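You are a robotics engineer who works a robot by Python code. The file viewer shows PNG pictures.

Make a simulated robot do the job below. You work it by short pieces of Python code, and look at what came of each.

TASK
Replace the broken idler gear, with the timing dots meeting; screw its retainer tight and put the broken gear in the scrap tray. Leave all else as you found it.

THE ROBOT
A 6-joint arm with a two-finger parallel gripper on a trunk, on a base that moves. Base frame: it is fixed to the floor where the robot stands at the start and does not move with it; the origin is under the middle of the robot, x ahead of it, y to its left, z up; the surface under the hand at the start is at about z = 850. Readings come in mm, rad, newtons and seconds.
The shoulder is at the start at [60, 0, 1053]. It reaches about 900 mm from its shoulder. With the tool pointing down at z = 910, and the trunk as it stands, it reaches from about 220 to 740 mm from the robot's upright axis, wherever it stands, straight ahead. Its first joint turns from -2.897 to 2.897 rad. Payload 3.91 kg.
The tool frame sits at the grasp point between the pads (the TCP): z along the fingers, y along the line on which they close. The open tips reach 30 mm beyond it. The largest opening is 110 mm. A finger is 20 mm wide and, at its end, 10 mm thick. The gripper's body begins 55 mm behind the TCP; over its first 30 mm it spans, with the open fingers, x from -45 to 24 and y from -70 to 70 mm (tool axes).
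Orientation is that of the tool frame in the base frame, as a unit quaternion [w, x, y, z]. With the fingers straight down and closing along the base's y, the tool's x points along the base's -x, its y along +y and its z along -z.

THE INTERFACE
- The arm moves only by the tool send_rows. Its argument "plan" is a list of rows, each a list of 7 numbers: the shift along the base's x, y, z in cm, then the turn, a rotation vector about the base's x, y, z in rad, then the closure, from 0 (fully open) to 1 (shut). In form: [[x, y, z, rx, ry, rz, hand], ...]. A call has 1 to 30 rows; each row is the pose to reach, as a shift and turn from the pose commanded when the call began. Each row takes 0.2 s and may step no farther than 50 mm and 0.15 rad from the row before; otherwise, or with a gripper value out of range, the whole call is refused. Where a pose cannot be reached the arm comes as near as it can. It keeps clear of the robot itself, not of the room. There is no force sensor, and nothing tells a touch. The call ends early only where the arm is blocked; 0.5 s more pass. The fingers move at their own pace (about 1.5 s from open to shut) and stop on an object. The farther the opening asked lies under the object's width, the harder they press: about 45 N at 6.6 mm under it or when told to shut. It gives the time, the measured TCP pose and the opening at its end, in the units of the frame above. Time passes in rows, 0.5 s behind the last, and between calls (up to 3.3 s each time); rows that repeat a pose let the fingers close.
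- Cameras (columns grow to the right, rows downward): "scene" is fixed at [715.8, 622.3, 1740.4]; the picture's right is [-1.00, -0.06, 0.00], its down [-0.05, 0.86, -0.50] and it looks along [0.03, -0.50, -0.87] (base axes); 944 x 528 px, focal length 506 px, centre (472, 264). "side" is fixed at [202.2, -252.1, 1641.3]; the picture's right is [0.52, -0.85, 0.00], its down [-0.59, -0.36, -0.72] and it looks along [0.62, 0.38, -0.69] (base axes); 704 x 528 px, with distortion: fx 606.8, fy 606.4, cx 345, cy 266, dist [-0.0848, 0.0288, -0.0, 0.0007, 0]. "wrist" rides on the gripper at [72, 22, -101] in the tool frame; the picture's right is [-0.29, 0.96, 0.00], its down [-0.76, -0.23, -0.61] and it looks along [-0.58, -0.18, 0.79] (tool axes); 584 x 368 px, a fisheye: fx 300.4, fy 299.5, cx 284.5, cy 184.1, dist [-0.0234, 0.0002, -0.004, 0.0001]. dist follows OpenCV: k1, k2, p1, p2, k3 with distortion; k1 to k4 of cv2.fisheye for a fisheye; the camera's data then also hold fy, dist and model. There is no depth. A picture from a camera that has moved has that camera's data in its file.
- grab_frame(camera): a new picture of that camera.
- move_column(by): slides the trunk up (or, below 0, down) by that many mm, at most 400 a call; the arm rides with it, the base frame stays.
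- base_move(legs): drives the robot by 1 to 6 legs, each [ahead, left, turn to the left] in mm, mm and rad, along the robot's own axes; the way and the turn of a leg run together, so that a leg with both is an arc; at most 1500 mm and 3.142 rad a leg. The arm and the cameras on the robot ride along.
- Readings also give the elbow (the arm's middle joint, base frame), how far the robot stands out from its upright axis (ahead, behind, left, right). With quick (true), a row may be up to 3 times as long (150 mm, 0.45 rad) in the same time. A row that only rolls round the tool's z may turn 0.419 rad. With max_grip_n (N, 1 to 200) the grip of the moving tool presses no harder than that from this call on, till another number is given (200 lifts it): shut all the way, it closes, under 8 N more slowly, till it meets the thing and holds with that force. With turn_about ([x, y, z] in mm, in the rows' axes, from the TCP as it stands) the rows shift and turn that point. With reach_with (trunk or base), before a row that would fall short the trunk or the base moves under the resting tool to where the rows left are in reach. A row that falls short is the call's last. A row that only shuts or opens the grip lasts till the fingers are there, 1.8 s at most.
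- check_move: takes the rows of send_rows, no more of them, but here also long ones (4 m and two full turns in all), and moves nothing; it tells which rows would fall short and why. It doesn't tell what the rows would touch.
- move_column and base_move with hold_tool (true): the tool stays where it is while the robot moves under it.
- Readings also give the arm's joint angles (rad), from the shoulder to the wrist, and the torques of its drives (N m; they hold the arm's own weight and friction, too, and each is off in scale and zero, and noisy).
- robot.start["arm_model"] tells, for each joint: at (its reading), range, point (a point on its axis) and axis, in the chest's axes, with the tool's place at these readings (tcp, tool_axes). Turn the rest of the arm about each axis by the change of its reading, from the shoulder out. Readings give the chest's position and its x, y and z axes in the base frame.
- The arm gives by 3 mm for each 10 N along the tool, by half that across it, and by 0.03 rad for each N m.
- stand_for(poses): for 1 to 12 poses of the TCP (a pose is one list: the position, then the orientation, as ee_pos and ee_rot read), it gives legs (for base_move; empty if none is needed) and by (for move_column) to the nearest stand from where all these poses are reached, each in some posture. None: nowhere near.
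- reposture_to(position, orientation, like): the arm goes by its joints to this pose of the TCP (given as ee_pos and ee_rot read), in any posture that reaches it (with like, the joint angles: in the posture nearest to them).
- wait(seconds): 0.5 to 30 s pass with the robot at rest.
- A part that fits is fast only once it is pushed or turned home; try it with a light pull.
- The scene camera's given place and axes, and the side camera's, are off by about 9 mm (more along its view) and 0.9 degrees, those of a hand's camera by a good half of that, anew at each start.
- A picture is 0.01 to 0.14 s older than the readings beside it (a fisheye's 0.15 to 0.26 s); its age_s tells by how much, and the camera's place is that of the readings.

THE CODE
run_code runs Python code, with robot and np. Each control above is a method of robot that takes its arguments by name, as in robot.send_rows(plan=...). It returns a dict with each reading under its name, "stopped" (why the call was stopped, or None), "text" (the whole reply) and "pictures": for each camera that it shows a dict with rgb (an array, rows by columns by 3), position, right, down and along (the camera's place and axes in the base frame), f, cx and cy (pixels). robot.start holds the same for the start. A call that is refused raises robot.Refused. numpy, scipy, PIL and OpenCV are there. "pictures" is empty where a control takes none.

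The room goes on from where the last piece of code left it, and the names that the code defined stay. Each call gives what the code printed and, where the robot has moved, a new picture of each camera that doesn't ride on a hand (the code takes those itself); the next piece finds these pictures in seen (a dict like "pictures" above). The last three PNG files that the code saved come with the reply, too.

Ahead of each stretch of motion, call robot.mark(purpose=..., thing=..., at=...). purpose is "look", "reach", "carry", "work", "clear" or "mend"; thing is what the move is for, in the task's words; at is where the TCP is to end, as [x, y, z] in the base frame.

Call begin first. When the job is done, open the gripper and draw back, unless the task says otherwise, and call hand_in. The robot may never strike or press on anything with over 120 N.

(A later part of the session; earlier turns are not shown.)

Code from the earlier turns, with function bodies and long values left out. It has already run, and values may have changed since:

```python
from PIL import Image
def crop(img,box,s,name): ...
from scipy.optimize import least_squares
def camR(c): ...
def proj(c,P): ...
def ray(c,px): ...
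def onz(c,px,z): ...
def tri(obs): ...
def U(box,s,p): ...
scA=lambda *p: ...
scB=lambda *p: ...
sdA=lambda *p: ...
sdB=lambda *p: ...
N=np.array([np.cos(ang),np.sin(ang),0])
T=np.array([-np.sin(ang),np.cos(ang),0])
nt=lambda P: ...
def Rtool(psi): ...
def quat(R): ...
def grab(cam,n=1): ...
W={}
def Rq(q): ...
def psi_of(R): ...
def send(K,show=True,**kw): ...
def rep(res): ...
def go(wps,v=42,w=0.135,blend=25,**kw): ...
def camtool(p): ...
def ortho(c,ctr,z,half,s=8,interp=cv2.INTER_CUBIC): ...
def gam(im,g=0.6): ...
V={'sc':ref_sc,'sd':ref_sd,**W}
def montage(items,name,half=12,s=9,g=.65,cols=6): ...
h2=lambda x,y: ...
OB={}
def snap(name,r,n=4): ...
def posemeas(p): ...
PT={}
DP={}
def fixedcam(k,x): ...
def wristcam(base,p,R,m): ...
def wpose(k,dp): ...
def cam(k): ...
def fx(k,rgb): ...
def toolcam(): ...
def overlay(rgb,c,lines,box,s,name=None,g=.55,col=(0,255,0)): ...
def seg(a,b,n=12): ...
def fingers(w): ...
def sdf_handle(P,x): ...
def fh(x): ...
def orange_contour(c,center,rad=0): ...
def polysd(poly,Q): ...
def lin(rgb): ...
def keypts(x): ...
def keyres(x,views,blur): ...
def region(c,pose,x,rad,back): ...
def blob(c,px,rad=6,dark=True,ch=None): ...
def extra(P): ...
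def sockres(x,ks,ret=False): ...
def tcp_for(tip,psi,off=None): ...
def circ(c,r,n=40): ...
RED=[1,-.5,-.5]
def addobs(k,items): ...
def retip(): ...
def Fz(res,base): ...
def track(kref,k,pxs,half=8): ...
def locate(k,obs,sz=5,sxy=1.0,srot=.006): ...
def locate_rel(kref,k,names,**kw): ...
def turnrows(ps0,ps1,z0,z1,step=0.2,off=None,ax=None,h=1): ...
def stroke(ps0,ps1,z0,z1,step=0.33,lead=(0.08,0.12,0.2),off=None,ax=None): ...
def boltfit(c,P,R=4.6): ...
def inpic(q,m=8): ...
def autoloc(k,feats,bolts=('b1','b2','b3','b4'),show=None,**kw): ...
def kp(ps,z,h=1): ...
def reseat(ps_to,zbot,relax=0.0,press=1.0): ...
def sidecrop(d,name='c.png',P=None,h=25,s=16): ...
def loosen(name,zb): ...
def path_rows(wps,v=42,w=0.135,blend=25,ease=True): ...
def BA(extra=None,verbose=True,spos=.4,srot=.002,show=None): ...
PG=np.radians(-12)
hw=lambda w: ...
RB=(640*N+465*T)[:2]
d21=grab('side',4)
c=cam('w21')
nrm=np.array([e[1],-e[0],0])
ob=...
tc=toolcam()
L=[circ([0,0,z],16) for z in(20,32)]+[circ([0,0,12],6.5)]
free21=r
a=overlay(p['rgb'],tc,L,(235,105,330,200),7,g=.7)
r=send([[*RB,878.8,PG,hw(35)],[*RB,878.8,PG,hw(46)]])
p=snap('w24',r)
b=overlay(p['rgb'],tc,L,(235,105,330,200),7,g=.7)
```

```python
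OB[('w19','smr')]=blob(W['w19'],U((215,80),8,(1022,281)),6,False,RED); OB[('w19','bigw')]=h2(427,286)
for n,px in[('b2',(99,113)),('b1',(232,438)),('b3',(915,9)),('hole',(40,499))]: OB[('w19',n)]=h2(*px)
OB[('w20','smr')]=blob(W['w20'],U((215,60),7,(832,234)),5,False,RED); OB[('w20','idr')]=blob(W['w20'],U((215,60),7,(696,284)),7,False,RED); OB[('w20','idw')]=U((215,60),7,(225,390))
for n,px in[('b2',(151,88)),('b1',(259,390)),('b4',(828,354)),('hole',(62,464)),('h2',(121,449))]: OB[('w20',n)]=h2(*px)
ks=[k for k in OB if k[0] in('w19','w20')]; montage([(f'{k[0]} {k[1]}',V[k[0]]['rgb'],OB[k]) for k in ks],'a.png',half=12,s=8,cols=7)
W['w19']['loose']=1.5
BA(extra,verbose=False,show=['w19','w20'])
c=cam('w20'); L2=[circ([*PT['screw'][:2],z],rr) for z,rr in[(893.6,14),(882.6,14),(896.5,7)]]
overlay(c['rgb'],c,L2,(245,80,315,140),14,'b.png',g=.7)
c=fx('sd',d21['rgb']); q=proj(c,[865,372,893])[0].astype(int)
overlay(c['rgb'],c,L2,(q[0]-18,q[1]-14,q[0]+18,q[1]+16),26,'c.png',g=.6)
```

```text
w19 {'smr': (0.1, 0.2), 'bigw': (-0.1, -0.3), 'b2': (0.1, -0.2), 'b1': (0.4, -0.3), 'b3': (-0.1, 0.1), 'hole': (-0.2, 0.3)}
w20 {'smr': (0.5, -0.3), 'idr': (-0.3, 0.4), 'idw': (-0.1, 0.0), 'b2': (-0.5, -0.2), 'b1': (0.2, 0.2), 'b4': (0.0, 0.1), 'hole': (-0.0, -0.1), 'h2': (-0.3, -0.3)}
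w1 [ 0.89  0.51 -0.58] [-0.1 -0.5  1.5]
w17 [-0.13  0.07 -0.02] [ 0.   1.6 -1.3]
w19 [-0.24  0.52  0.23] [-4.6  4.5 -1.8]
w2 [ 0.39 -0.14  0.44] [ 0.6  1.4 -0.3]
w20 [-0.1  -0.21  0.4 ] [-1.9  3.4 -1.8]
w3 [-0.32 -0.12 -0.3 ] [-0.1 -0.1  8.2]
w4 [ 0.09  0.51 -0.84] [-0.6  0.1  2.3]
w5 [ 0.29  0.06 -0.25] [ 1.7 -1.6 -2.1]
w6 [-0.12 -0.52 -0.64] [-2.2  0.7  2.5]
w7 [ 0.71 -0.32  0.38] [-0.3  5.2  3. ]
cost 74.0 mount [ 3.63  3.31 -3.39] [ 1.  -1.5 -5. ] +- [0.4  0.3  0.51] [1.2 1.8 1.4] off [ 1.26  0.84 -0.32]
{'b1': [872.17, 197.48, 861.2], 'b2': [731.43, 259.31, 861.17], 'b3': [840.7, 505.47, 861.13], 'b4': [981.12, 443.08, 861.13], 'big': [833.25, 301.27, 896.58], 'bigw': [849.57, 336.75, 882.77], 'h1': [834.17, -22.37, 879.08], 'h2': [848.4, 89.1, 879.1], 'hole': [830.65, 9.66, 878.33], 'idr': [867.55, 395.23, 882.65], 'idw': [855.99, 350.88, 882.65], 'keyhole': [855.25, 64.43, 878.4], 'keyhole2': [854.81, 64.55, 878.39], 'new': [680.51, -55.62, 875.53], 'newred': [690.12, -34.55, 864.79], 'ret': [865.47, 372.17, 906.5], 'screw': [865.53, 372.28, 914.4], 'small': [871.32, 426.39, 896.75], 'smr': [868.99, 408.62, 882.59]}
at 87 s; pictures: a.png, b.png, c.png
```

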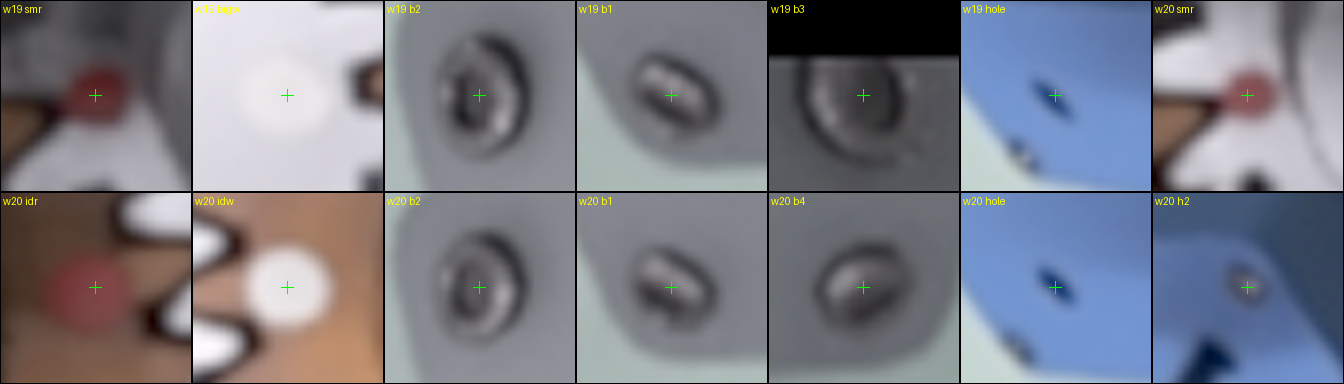

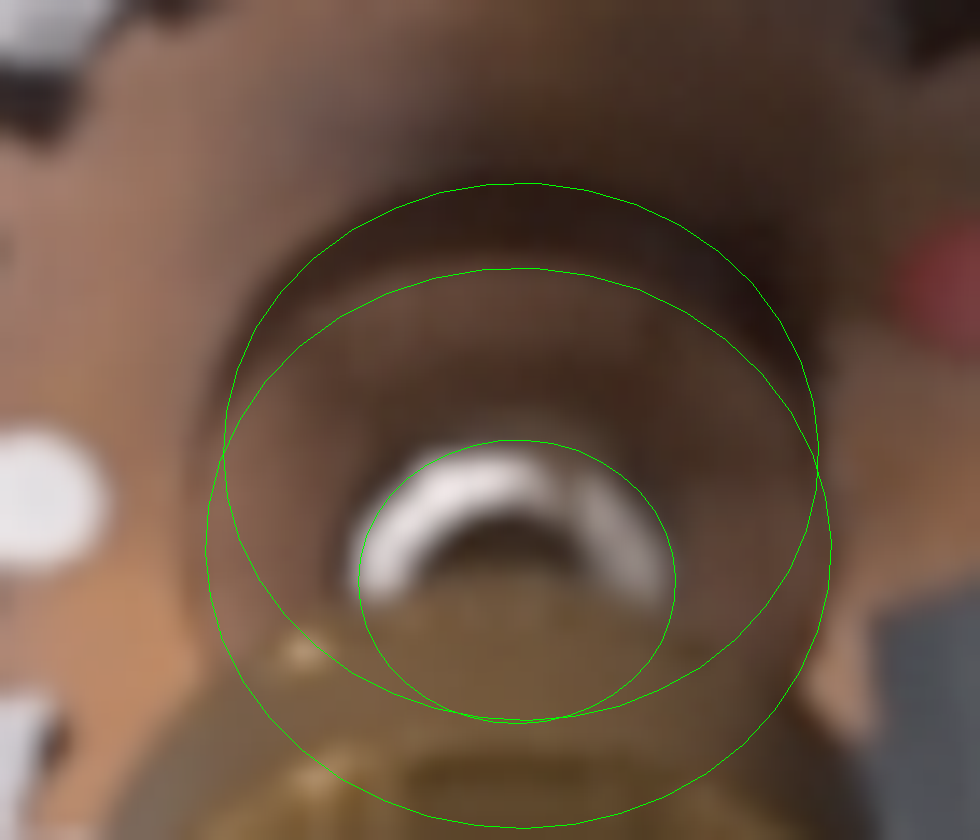

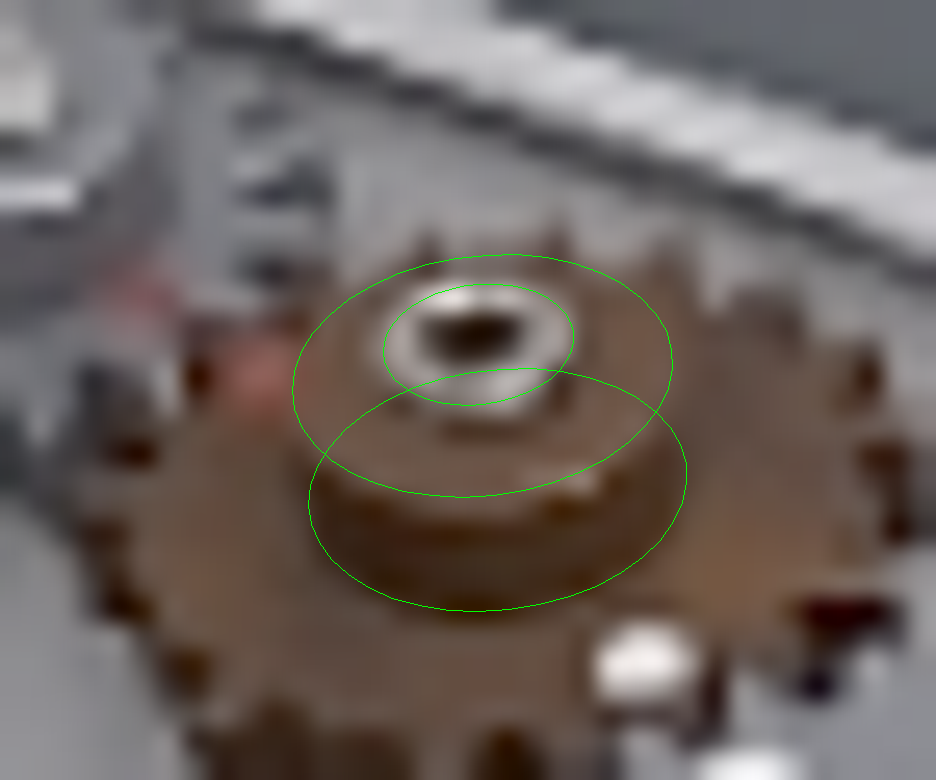

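```python
CG=np.array([865.6,372.1]); ZG=915.5
robot.mark(purpose='reach',thing='the broken idler gear',at=[*CG.tolist(),ZG])
K=path_rows([([*(RB+[1,2]),932],PG,hw(46)),([*(CG-[20,48]),952],PG,hw(44)),([*CG,945],PG,hw(42)),([*CG,ZG],PG,hw(42))],v=36,blend=14)
r=send(np.vstack([K,np.r_[CG,ZG,PG,1]])); freeG=r
p=snap('w25',r); crop(p['rgb'],(0,0,584,368),2,'a.png'); sidecrop(grab('side',4),h=30,s=14)
crop(gam(p['rgb'],.7),(195,70,375,200),7,'b.png')
```

```text
t 90.1 cmd [865.6 372.1 915.5] -12.0 err [0.2 1.1 0. ] [-0.002  0.004 -0.001] grip 29.6 q7 0.145 tq [0.35, -15.87, 2.2, -5.85, 0.05, 0.05, -0.16] chest z 1053.0
at 90 s; pictures: scene, side, a.png, c.png, b.png
```

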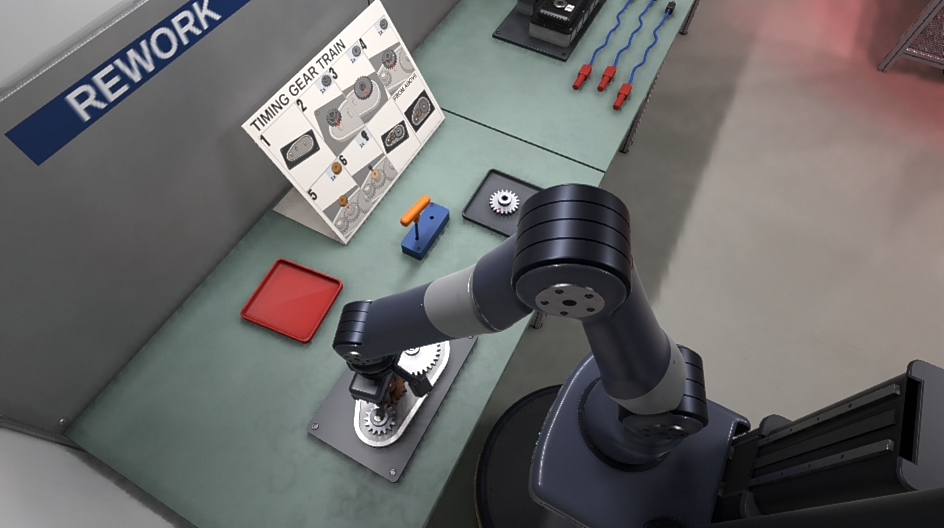

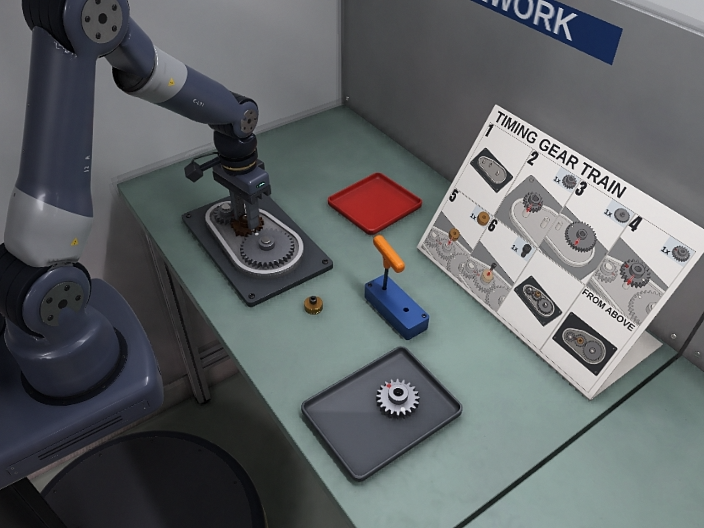

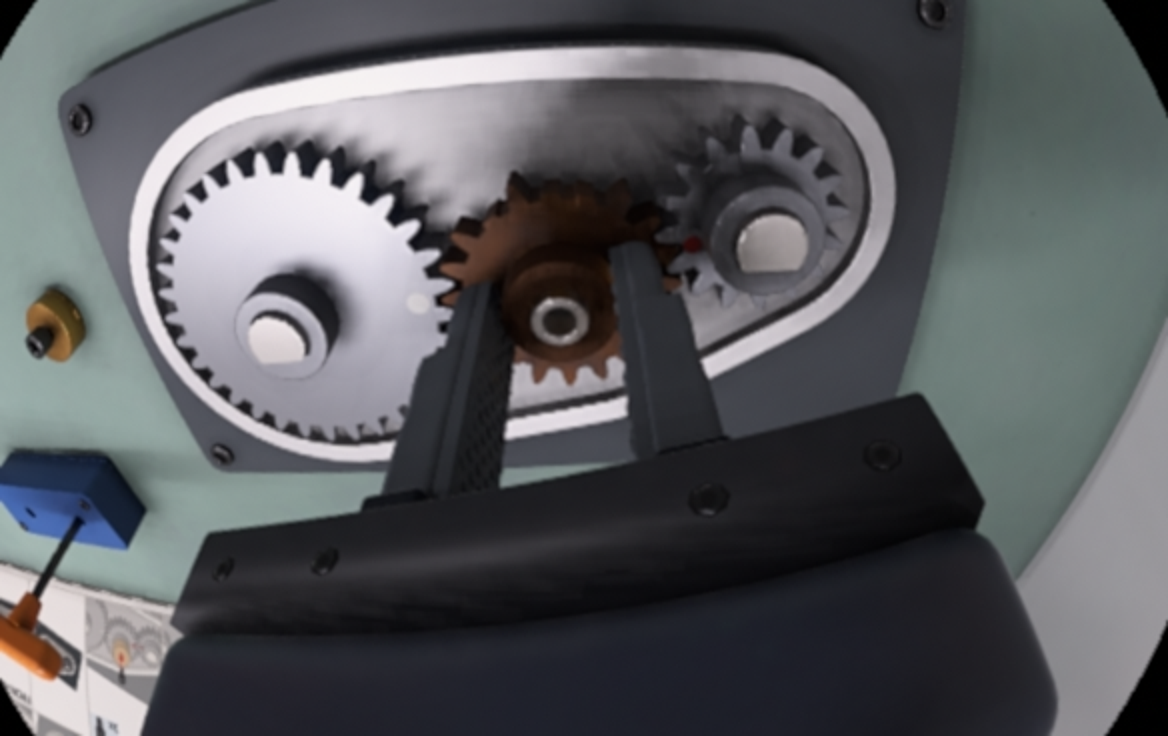

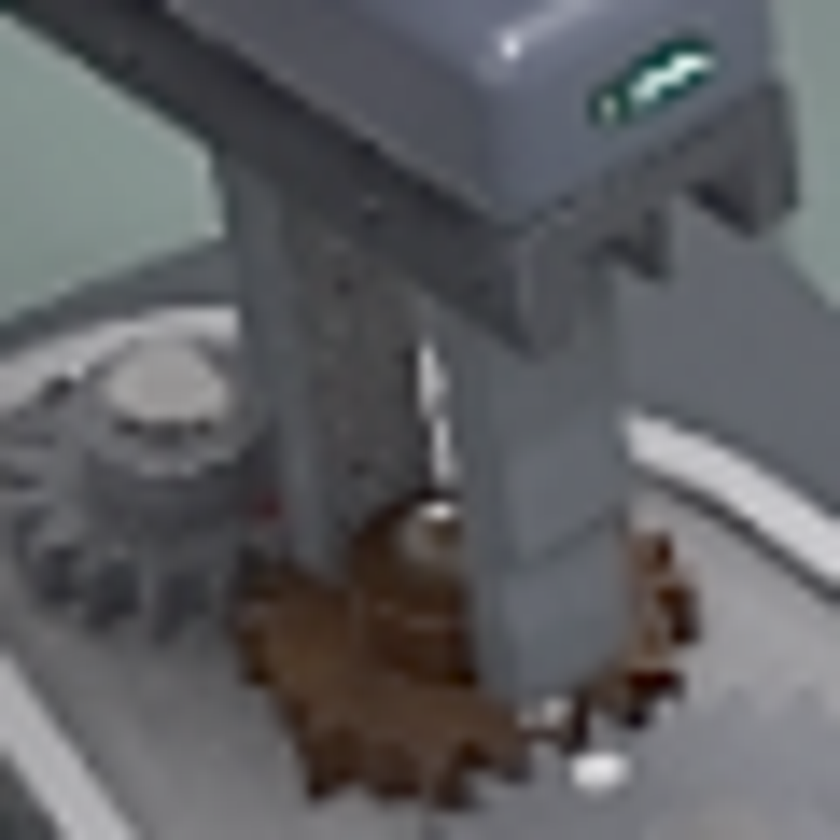

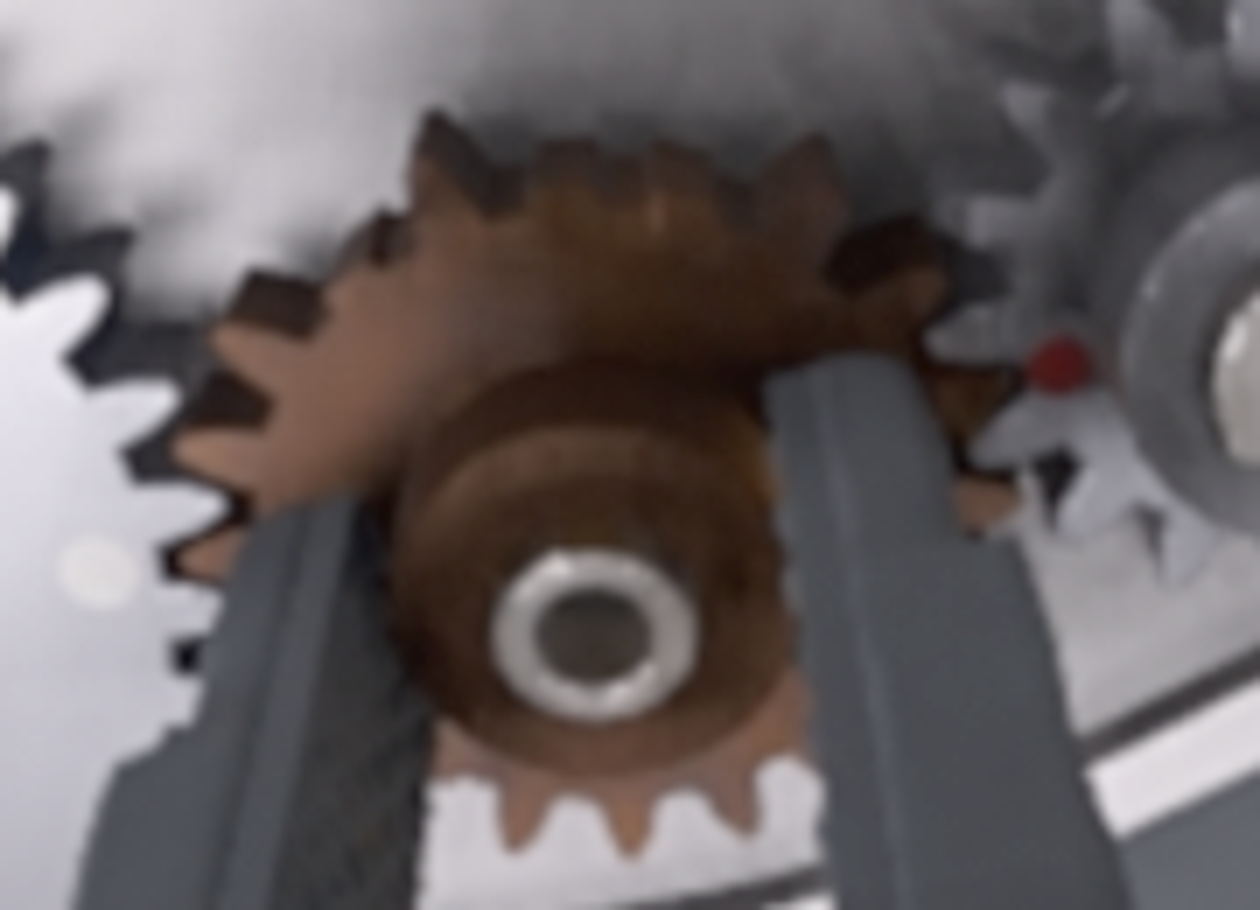

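```python
robot.mark(purpose='carry',thing='the broken idler gear off its shaft',at=[*CG.tolist(),ZG+33])
r=send([[*CG,ZG+z,PG,1] for z in(1.5,4,8)]); F=Fz(r,freeG); print(F)
if min(F)>-8:
    r=send([[*CG,ZG+z,PG,1] for z in(12,18,25,30,32.5,33)]); print(Fz(r,freeG))
p=snap('w26',r); crop(p['rgb'],(0,0,584,368),2,'a.png'); sidecrop(grab('side',4),h=30,s=14)
crop(gam(p['rgb'],.7),(195,70,375,200),7,'b.png')
```

```text
t 91.1 cmd [865.6 372.1 923.5] -12.0 err [ 0.3  1.  -1.5] [-0.002  0.004 -0.003] grip 29.2 q7 0.147 tq [-0.61, -15.3, 1.98, -6.9, 0.08, 0.16, -0.08] chest z 1053.0
(np.float64(1.4), np.float64(-4.6))
t 92.4 cmd [865.6 372.1 948.5] -12.0 err [ 0.7  1.5 -0.4] [-0.002  0.004 -0.003] grip 29.2 q7 0.147 tq [0.04, -14.86, 1.99, -7.27, 0.21, 0.08, -0.12] chest z 1053.0
(np.float64(2.5), np.float64(-5.8))
at 92 s; pictures: scene, side, a.png, c.png, b.png
```

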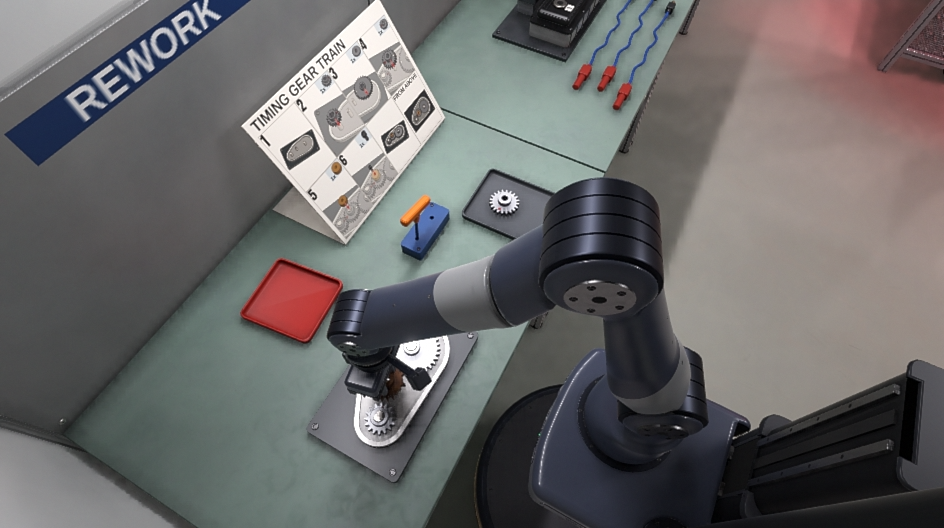

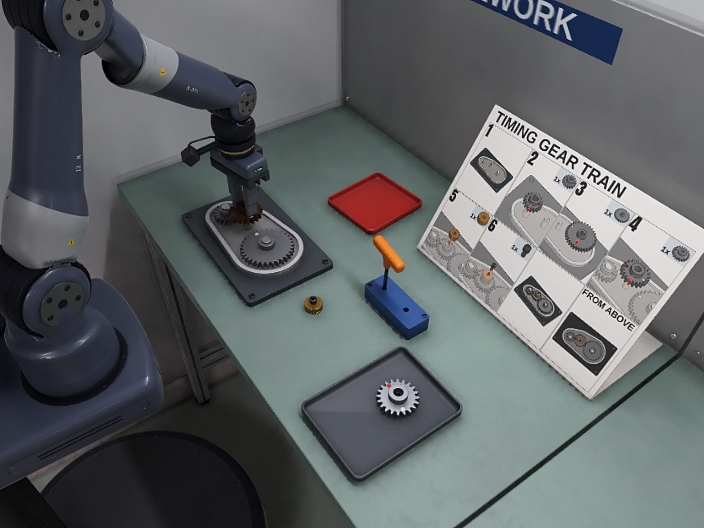

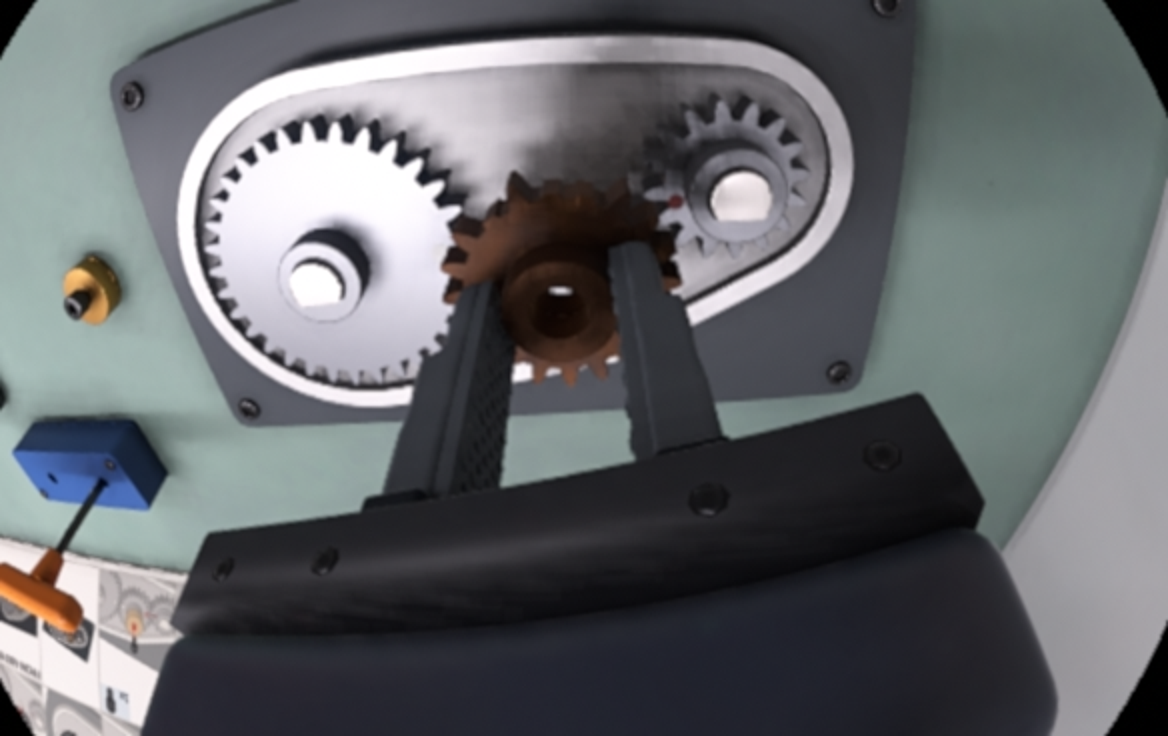

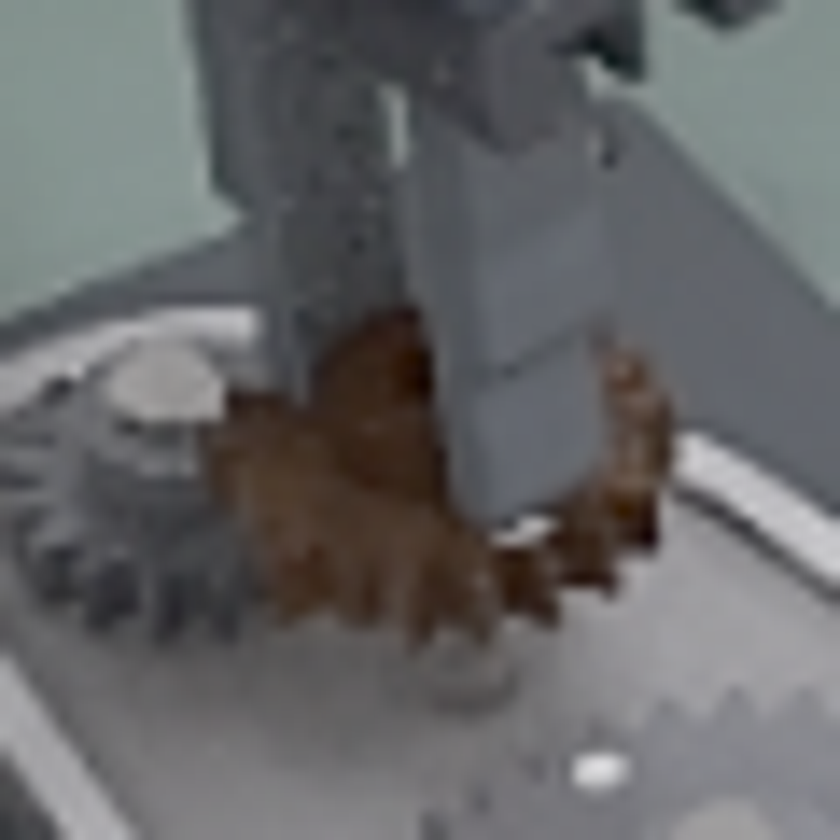

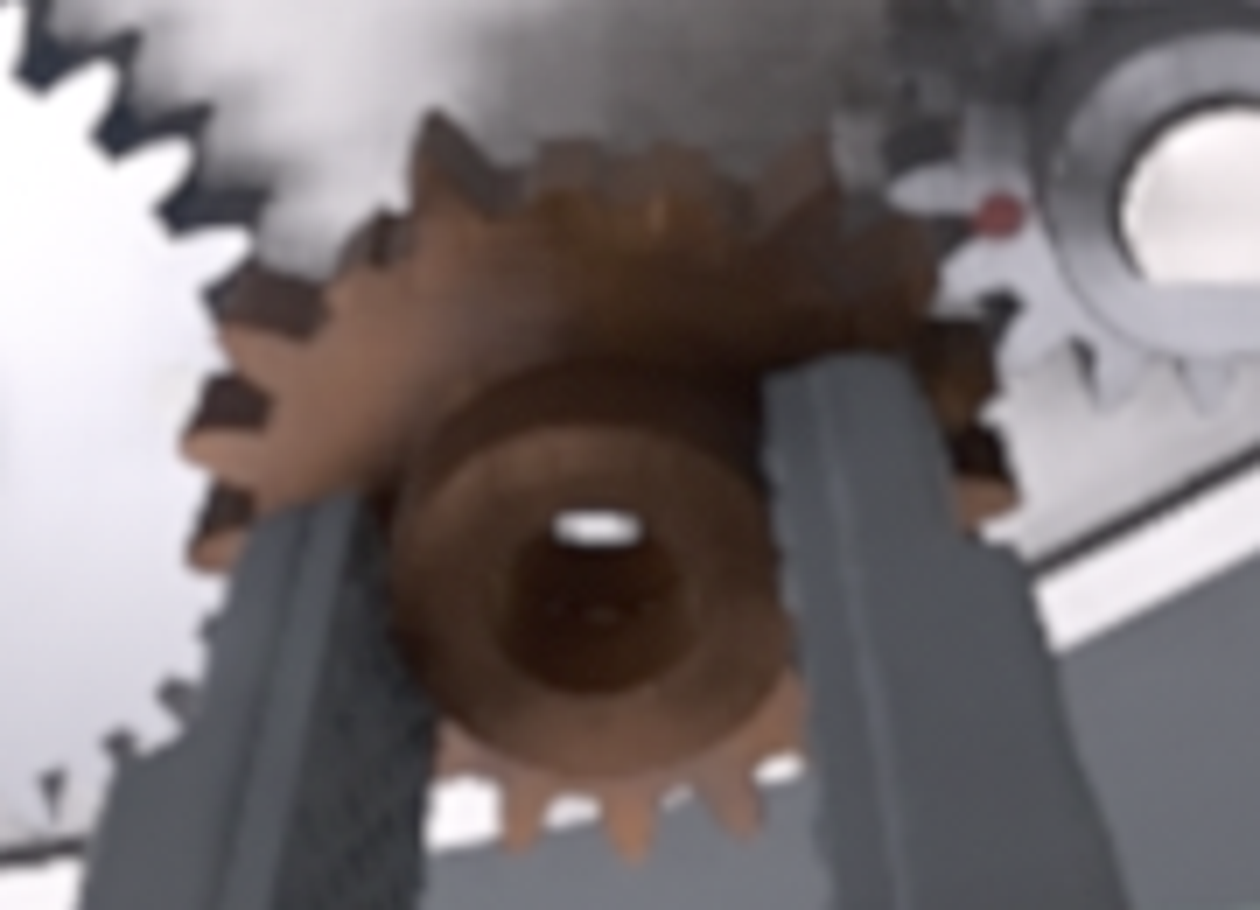

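```python
GB=(595*N+385*T)[:2]; print(GB)
robot.mark(purpose='carry',thing='the broken idler gear',at=[*GB.tolist(),894.6])
K=path_rows([([*(CG-[3,6]),960],PG,1),([*(GB+[14,26]),945],PG,1),([*GB,920],PG,1),([*GB,903],PG,1)],v=40,blend=16)[:-1]
K=np.vstack([K,[[*GB,899,PG,1],[*GB,896,PG,1],[*GB,894.6,PG,1]]])
r=send(K)
p=snap('w27',r); crop(p['rgb'],(0,0,584,368),2,'a.png'); d27=grab('side',6); s27=grab('scene',6); sidecrop(d27,h=30,s=14)
```

```text
[700.71797766 106.03921813]
t 95.5 cmd [700.7 106.  894.6] -12.0 err [ 0.6  0.6 -0.5] [-0.002  0.004 -0.003] grip 29.2 q7 -0.668 tq [0.26, -14.6, 2.03, -5.65, 0.17, -0.01, -0.16] chest z 1052.8
at 95 s; pictures: scene, side, a.png, c.png
```

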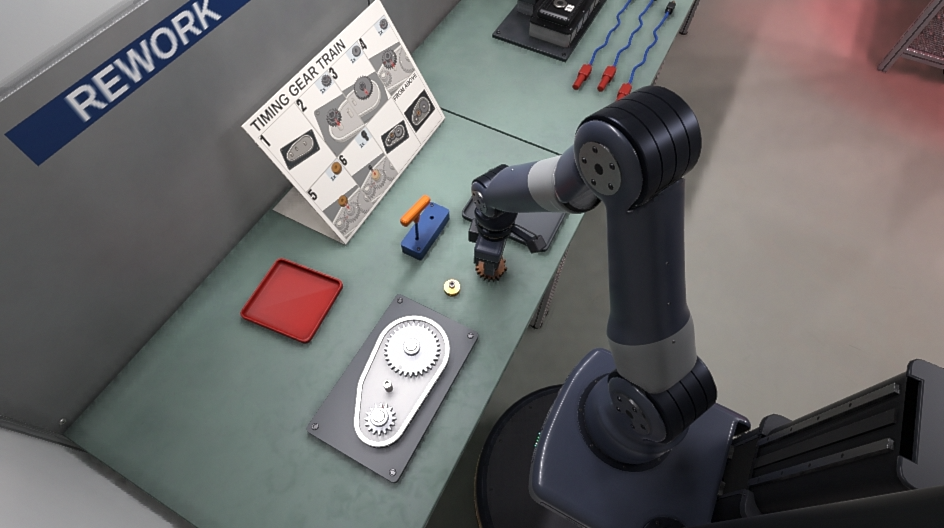

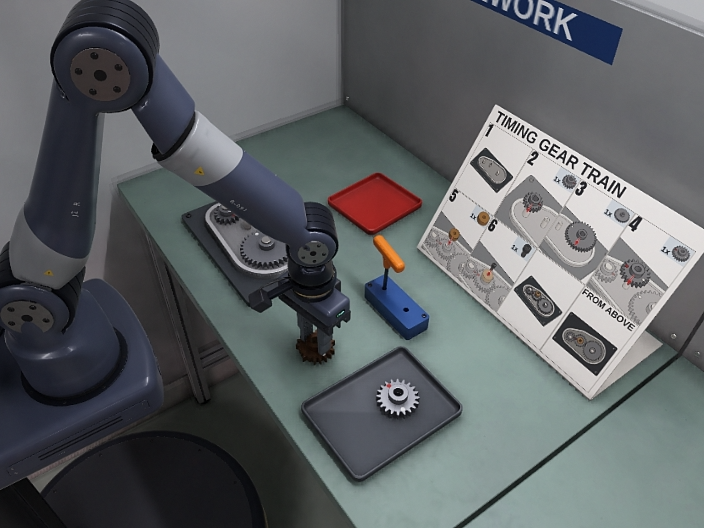

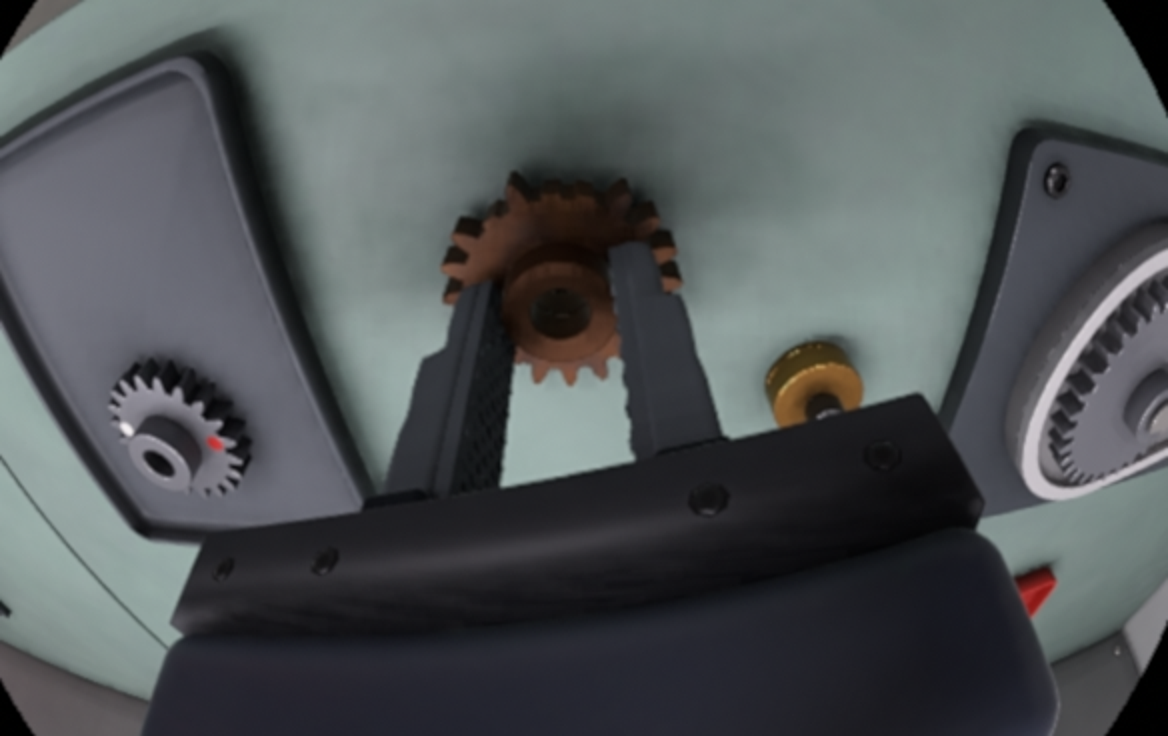

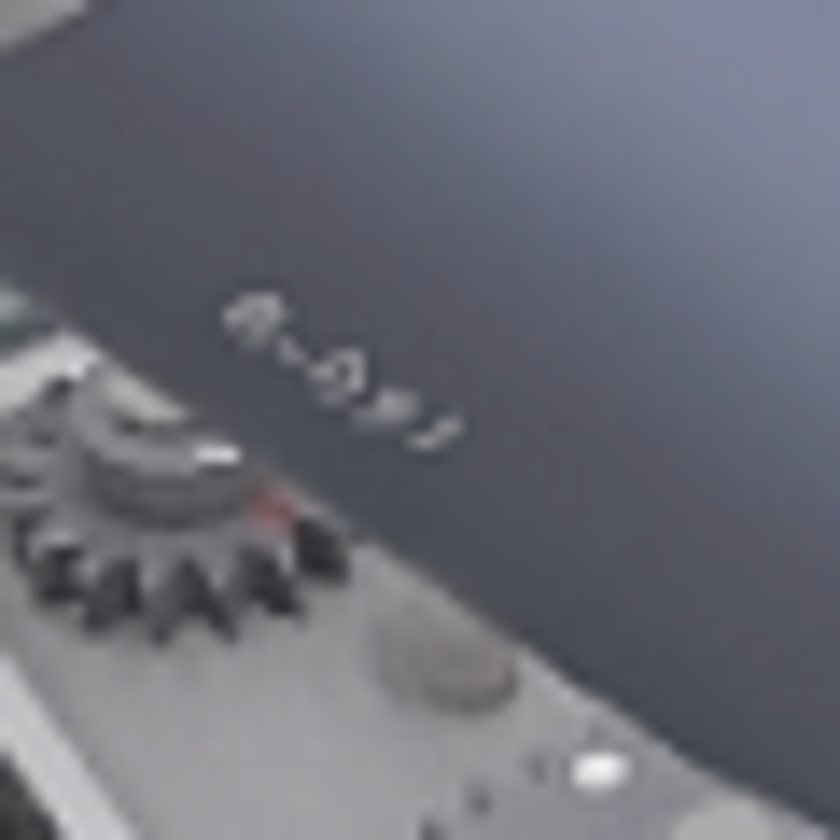

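```python
free27=r
OB[('w27','new')]=h2(158,463); OB[('w27','newred')]=blob(W['w27'],h2(214,442),6,False,RED); OB[('w27','newwhite')]=h2(126,429); OB[('w27','b2')]=h2(1056,180)
OB[('sd','newwhite')]=sdB(566,946)
Pw,e=tri([(cam('w27'),OB[('w27','newwhite')]),(cam('sd'),OB[('sd','newwhite')])]); print(Pw,e)
print(tri([(cam(k),OB[(k,'new')]) for k in('w27','w1','sd','sc')]),tri([(cam(k),OB[(k,'newred')]) for k in('w27','w1','sd','sc')]))
angd=lambda v:np.degrees(np.arctan2(v[1],v[0]))
a_old=angd(PT['idr']-PT['idw']); a_new=angd(PT['newred']-Pw); print(a_old,a_new,np.linalg.norm((PT['idr']-PT['idw'])[:2]),np.linalg.norm((PT['newred']-Pw)[:2]))
print('old',angd(PT['idr']-PT['screw']),angd(PT['idw']-PT['screw']),'new',angd(PT['newred']-PT['new']),angd(Pw-PT['new']))
PN=PG-np.radians(a_old-a_new); NG=PT['new'][:2].copy()
robot.mark(purpose='clear',thing='the broken idler gear',at=[*GB.tolist(),893.6])
r=send([[*GB,893.5,PG,1],[*GB,893.5,PG,hw(36)],[*GB,893.5,PG,hw(46)]]); print(Fz(r,free27))
robot.mark(purpose='reach',thing='the new idler gear',at=[*NG.tolist(),925.0])
K=path_rows([([*GB,928],PG,hw(50)),([*(NG+[3,25]),938],PN,hw(60)),([*NG,925],PN,hw(60))],v=34,blend=14)
r=send(K); r=robot.wait(seconds=.5)
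p=snap('w28',r); crop(p['rgb'],(0,0,584,368),2,'a.png'); crop(gam(p['rgb'],.9),(215,60,355,190),8,'b.png')
```

```text
[665.12865607 -72.81605422 863.94008486] [array([-0. , -0.1]), array([ 0. , -0.1])]
(array([680.50994608, -55.42855042, 875.74696112]), [array([-0.3, -0.1]), array([0.3, 0.1]), array([ 0.1, -0. ]), array([0.1, 0. ])]) (array([690.44865956, -34.61960655, 864.25121969]), [array([-0.4, -0.2]), array([ 0.3, -0.1]), array([-0.1,  0. ]), array([-0.1, -0.1])])
75.39407289980285 56.850175931720585 45.833268398869656 45.70809379029432
old 84.96229019092652 -114.0128744271061 new 65.47855451597866 -131.81387949695937
t 96.8 cmd [700.7 106.  893.5] -12.0 err [-0.1  0.6 -0.9] [-0.002  0.004 -0.003] grip 46.5 q7 -0.667 tq [0.13, -14.26, 1.97, -5.45, 0.17, 0.09, -0.09] chest z 1052.8
(np.float64(0.9), np.float64(1.0))
t 99.8 cmd [680.5 -55.6 925. ] -30.5 err [ 0.9  0.6 -1.6] [ 0.002 -0.001  0.003] grip 60.6 q7 -0.588 tq [-0.6, -18.26, 1.93, -6.86, 0.13, -0.01, -0.04] chest z 1052.8
at 100 s; pictures: scene, side, a.png, b.png
```

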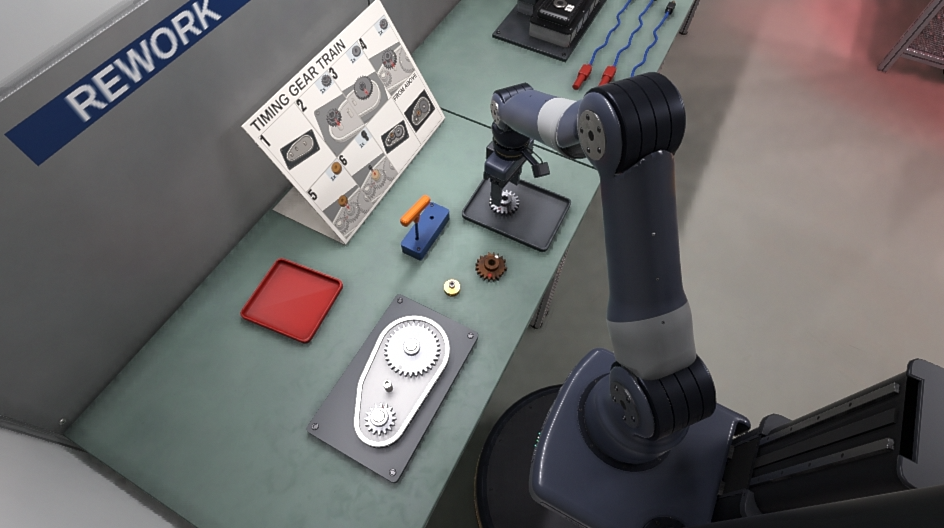

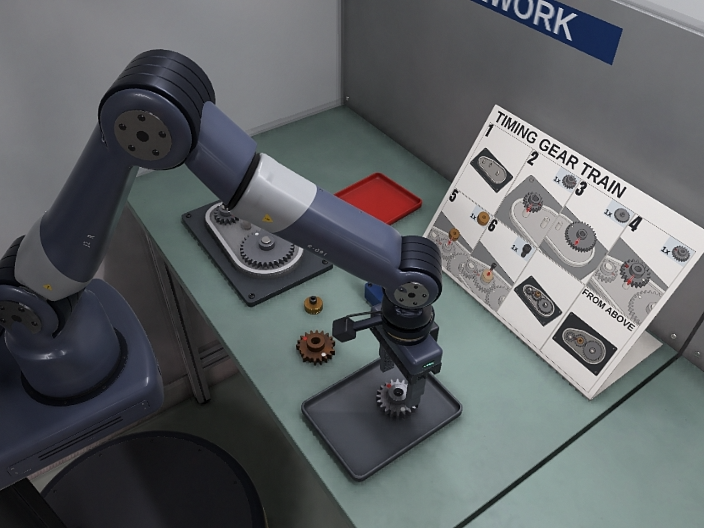

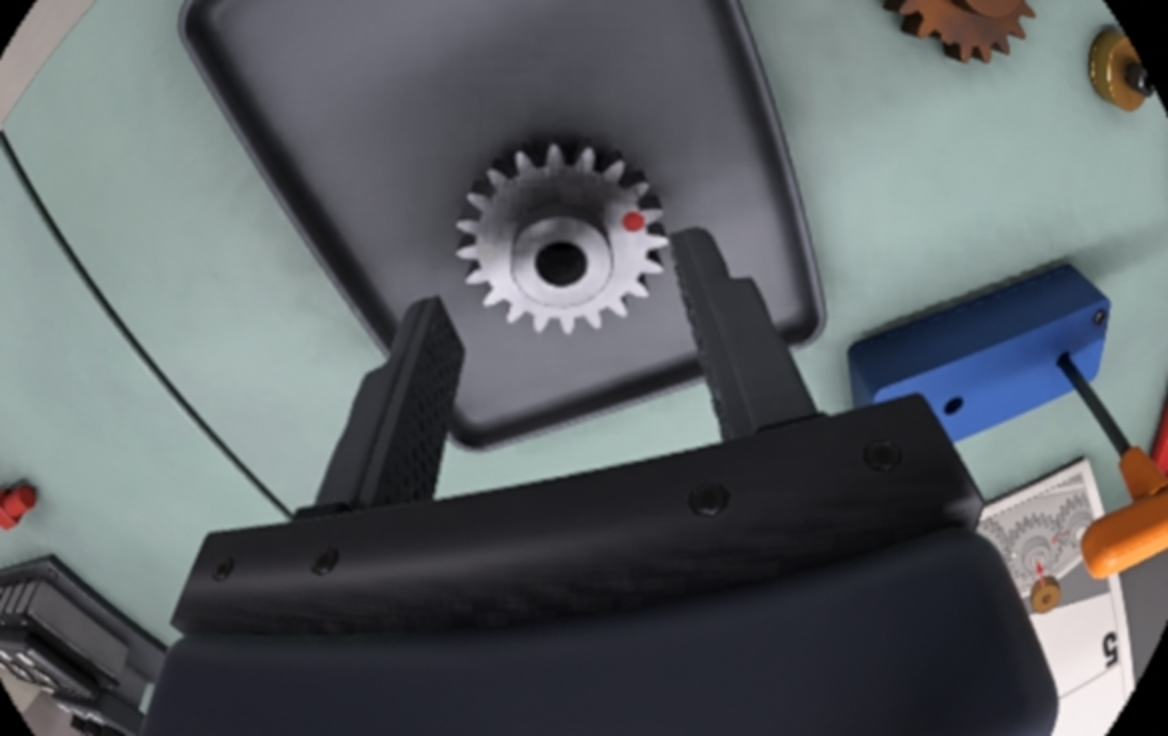

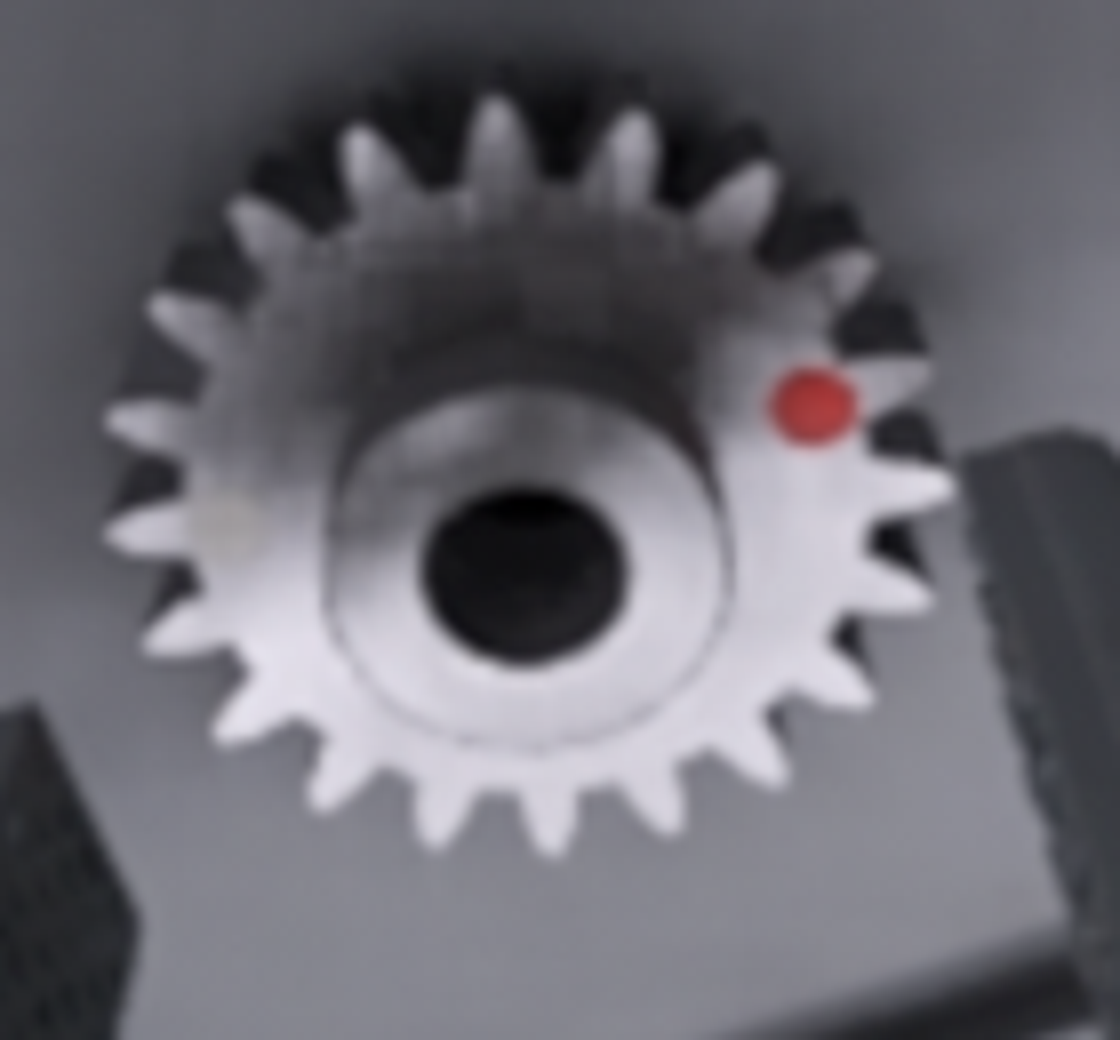

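```python
tips=[(928,372),(876,260),(773,165),(640,108),(494,95),(350,127),(229,201),(149,300),(104,417),(104,538),(143,650),(216,742),(316,811),(433,852),(556,857),(677,833),(786,784),(873,704),(934,602),(954,487)]
B=lambda *q:U((215,60),8,q)
OB[('w28','new')]=B(524,575); OB[('w28','newred')]=B(812,407); OB[('w28','newwhite')]=B(228,527); OB[('w28','hole')]=blob(W['w28'],h2(953,405),7); OB[('w28','h2')]=h2(1099,317)
BA(extra,verbose=False,show=['w27','w28'])
c=cam('w28'); px=np.array([B(*q) for q in tips])
def fg(x):
    a=x[3]+np.arange(20)*np.pi/10; P=np.c_[x[0]+x[4]*np.cos(a),x[1]+x[4]*np.sin(a),np.full(20,x[2])]
    return np.r_[(proj(c,P)-px).ravel(),(x[2]-PT['newred'][2])*3]
s=least_squares(fg,[680.5,-55.6,864.5,1.14,33]); print(s.x.round(2),np.degrees(s.x[3]),np.std(s.fun)); NGX=s.x
# old gear in the hand (w26), tooth tips of the top face
tc=toolcam(); B2=lambda *q:U((195,70),7,q)
old={0:(1004,388),19:(1020,503),8:(181,450),9:(188,562),7:(219,336),13:(515,852),14:(634,862),15:(748,836)}
def fo(x,d,Bx):
    a=x[3]-np.array(list(d))*np.pi/10; P=np.c_[x[0]+NGX[4]*np.cos(a),x[1]+NGX[4]*np.sin(a),np.full(len(d),x[2])]
    return (proj(tc,P)-np.array([Bx(*q) for q in d.values()])).ravel()
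s=least_squares(fo,[0,0,33,1.45],args=(old,B2)); print('old in hand',s.x.round(2),np.degrees(s.x[3]),s.fun.round(1))
P28,R28=wpose('w28',DP['w28']); print('new in tool now',R28.inv().apply(np.r_[NGX[:3]]-P28).round(2), angd(R28.inv().apply([np.cos(NGX[3]),np.sin(NGX[3]),0])))
```

```text
w27 {'new': (0.1, 0.1), 'newred': (-0.3, 0.0), 'newwhite': (0.1, -0.1), 'b2': (-0.2, 0.0)}
w28 {'new': (-0.0, -0.1), 'newred': (0.1, -0.1), 'newwhite': (-0.1, 0.2), 'hole': (0.0, 0.0), 'h2': (-0.0, -0.0)}
w1 [ 1.03  0.61 -0.58] [-0.  -0.6  1.6]
w17 [-0.11  0.17  0.05] [ 0.2  1.6 -1.4]
w19 [-0.21  0.53  0.3 ] [-4.6  4.5 -1.8]
w2 [ 0.42 -0.13  0.5 ] [ 0.6  1.3 -0.3]
w20 [-0.08 -0.2   0.47] [-1.9  3.4 -1.7]
w27 [-0.11 -0.34 -0.13] [-1.2  2.7 -1.2]
w28 [ 0.03  0.17 -0.09] [ 0.9 -0.   1.7]
w3 [-0.31 -0.17 -0.25] [-0.1 -0.1  8.2]
w4 [ 0.06  0.46 -0.89] [ 0.  -0.8  2.7]
w5 [ 0.32  0.11 -0.22] [ 1.8 -1.6 -2.2]
w6 [-0.09 -0.48 -0.59] [-2.   0.6  2.6]
w7 [ 0.7  -0.38  0.39] [-0.1  5.4  3. ]
cost 83.6 mount [ 3.58  3.23 -3.34] [ 0.8 -1.3 -5.1] +- [0.35 0.28 0.47] [1.  1.7 1.1] off [ 1.3   0.83 -0.47]
{'b1': [872.18, 197.56, 861.3], 'b2': [731.51, 259.38, 861.29], 'b3': [840.7, 505.38, 861.25], 'b4': [981.05, 443.04, 861.25], 'big': [833.26, 301.3, 896.67], 'bigw': [849.58, 336.76, 882.88], 'h1': [834.21, -22.21, 879.14], 'h2': [848.44, 89.19, 879.16], 'hole': [830.72, 9.77, 878.33], 'idr': [867.54, 395.21, 882.75], 'idw': [855.99, 350.88, 882.76], 'keyhole': [855.31, 64.55, 878.4], 'keyhole2': [854.85, 64.65, 878.39], 'new': [680.6, -55.48, 875.62], 'newred': [690.41, -34.58, 864.39], 'newwhite': [664.93, -72.27, 864.24], 'ret': [865.46, 372.16, 906.6], 'screw': [865.52, 372.27, 914.49], 'small': [871.3, 426.34, 896.85], 'smr': [868.98, 408.59, 882.7]}
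[680.6  -55.42 864.39   1.13  32.66] 64.66159240147515 0.2945685672650411
old in hand [-1.5  -0.2  35.64  1.46] 83.92381045483863 [-0.2  0.1  0.3  0.1  0.1 -0.1 -0.3  0.2  0.   0.1 -0.1 -0.  -0.1 -0.5
  0.3  0.1]
new in tool now [-6.000e-02  1.000e-02  6.052e+01] 84.89345826794359
at 100 s; pictures: none, as the robot has not moved
```

```python
PN=np.radians(-31.5); NG=np.array([680.6,-55.5]); ZN=897.3
robot.mark(purpose='reach',thing='the new idler gear',at=[*NG.tolist(),ZN])
K=[[*NG,918,PN,hw(52)],[*NG,907,PN,hw(44)],[*NG,900,PN,hw(40)],[*NG,ZN,PN,hw(38)],[*NG,ZN,PN,1]]
r=send(K)
p=snap('w29',r); crop(gam(p['rgb'],.7),(195,70,375,200),7,'b.png')
```

```text
t 102.1 cmd [680.6 -55.5 897.3] -31.5 err [-0.1  0.5  0. ] [ 0.001  0.002 -0.003] grip 29.3 q7 -0.565 tq [-0.04, -19.11, 1.7, -6.64, 0.16, 0.04, -0.06] chest z 1052.8
at 102 s; pictures: scene, side, b.png
```

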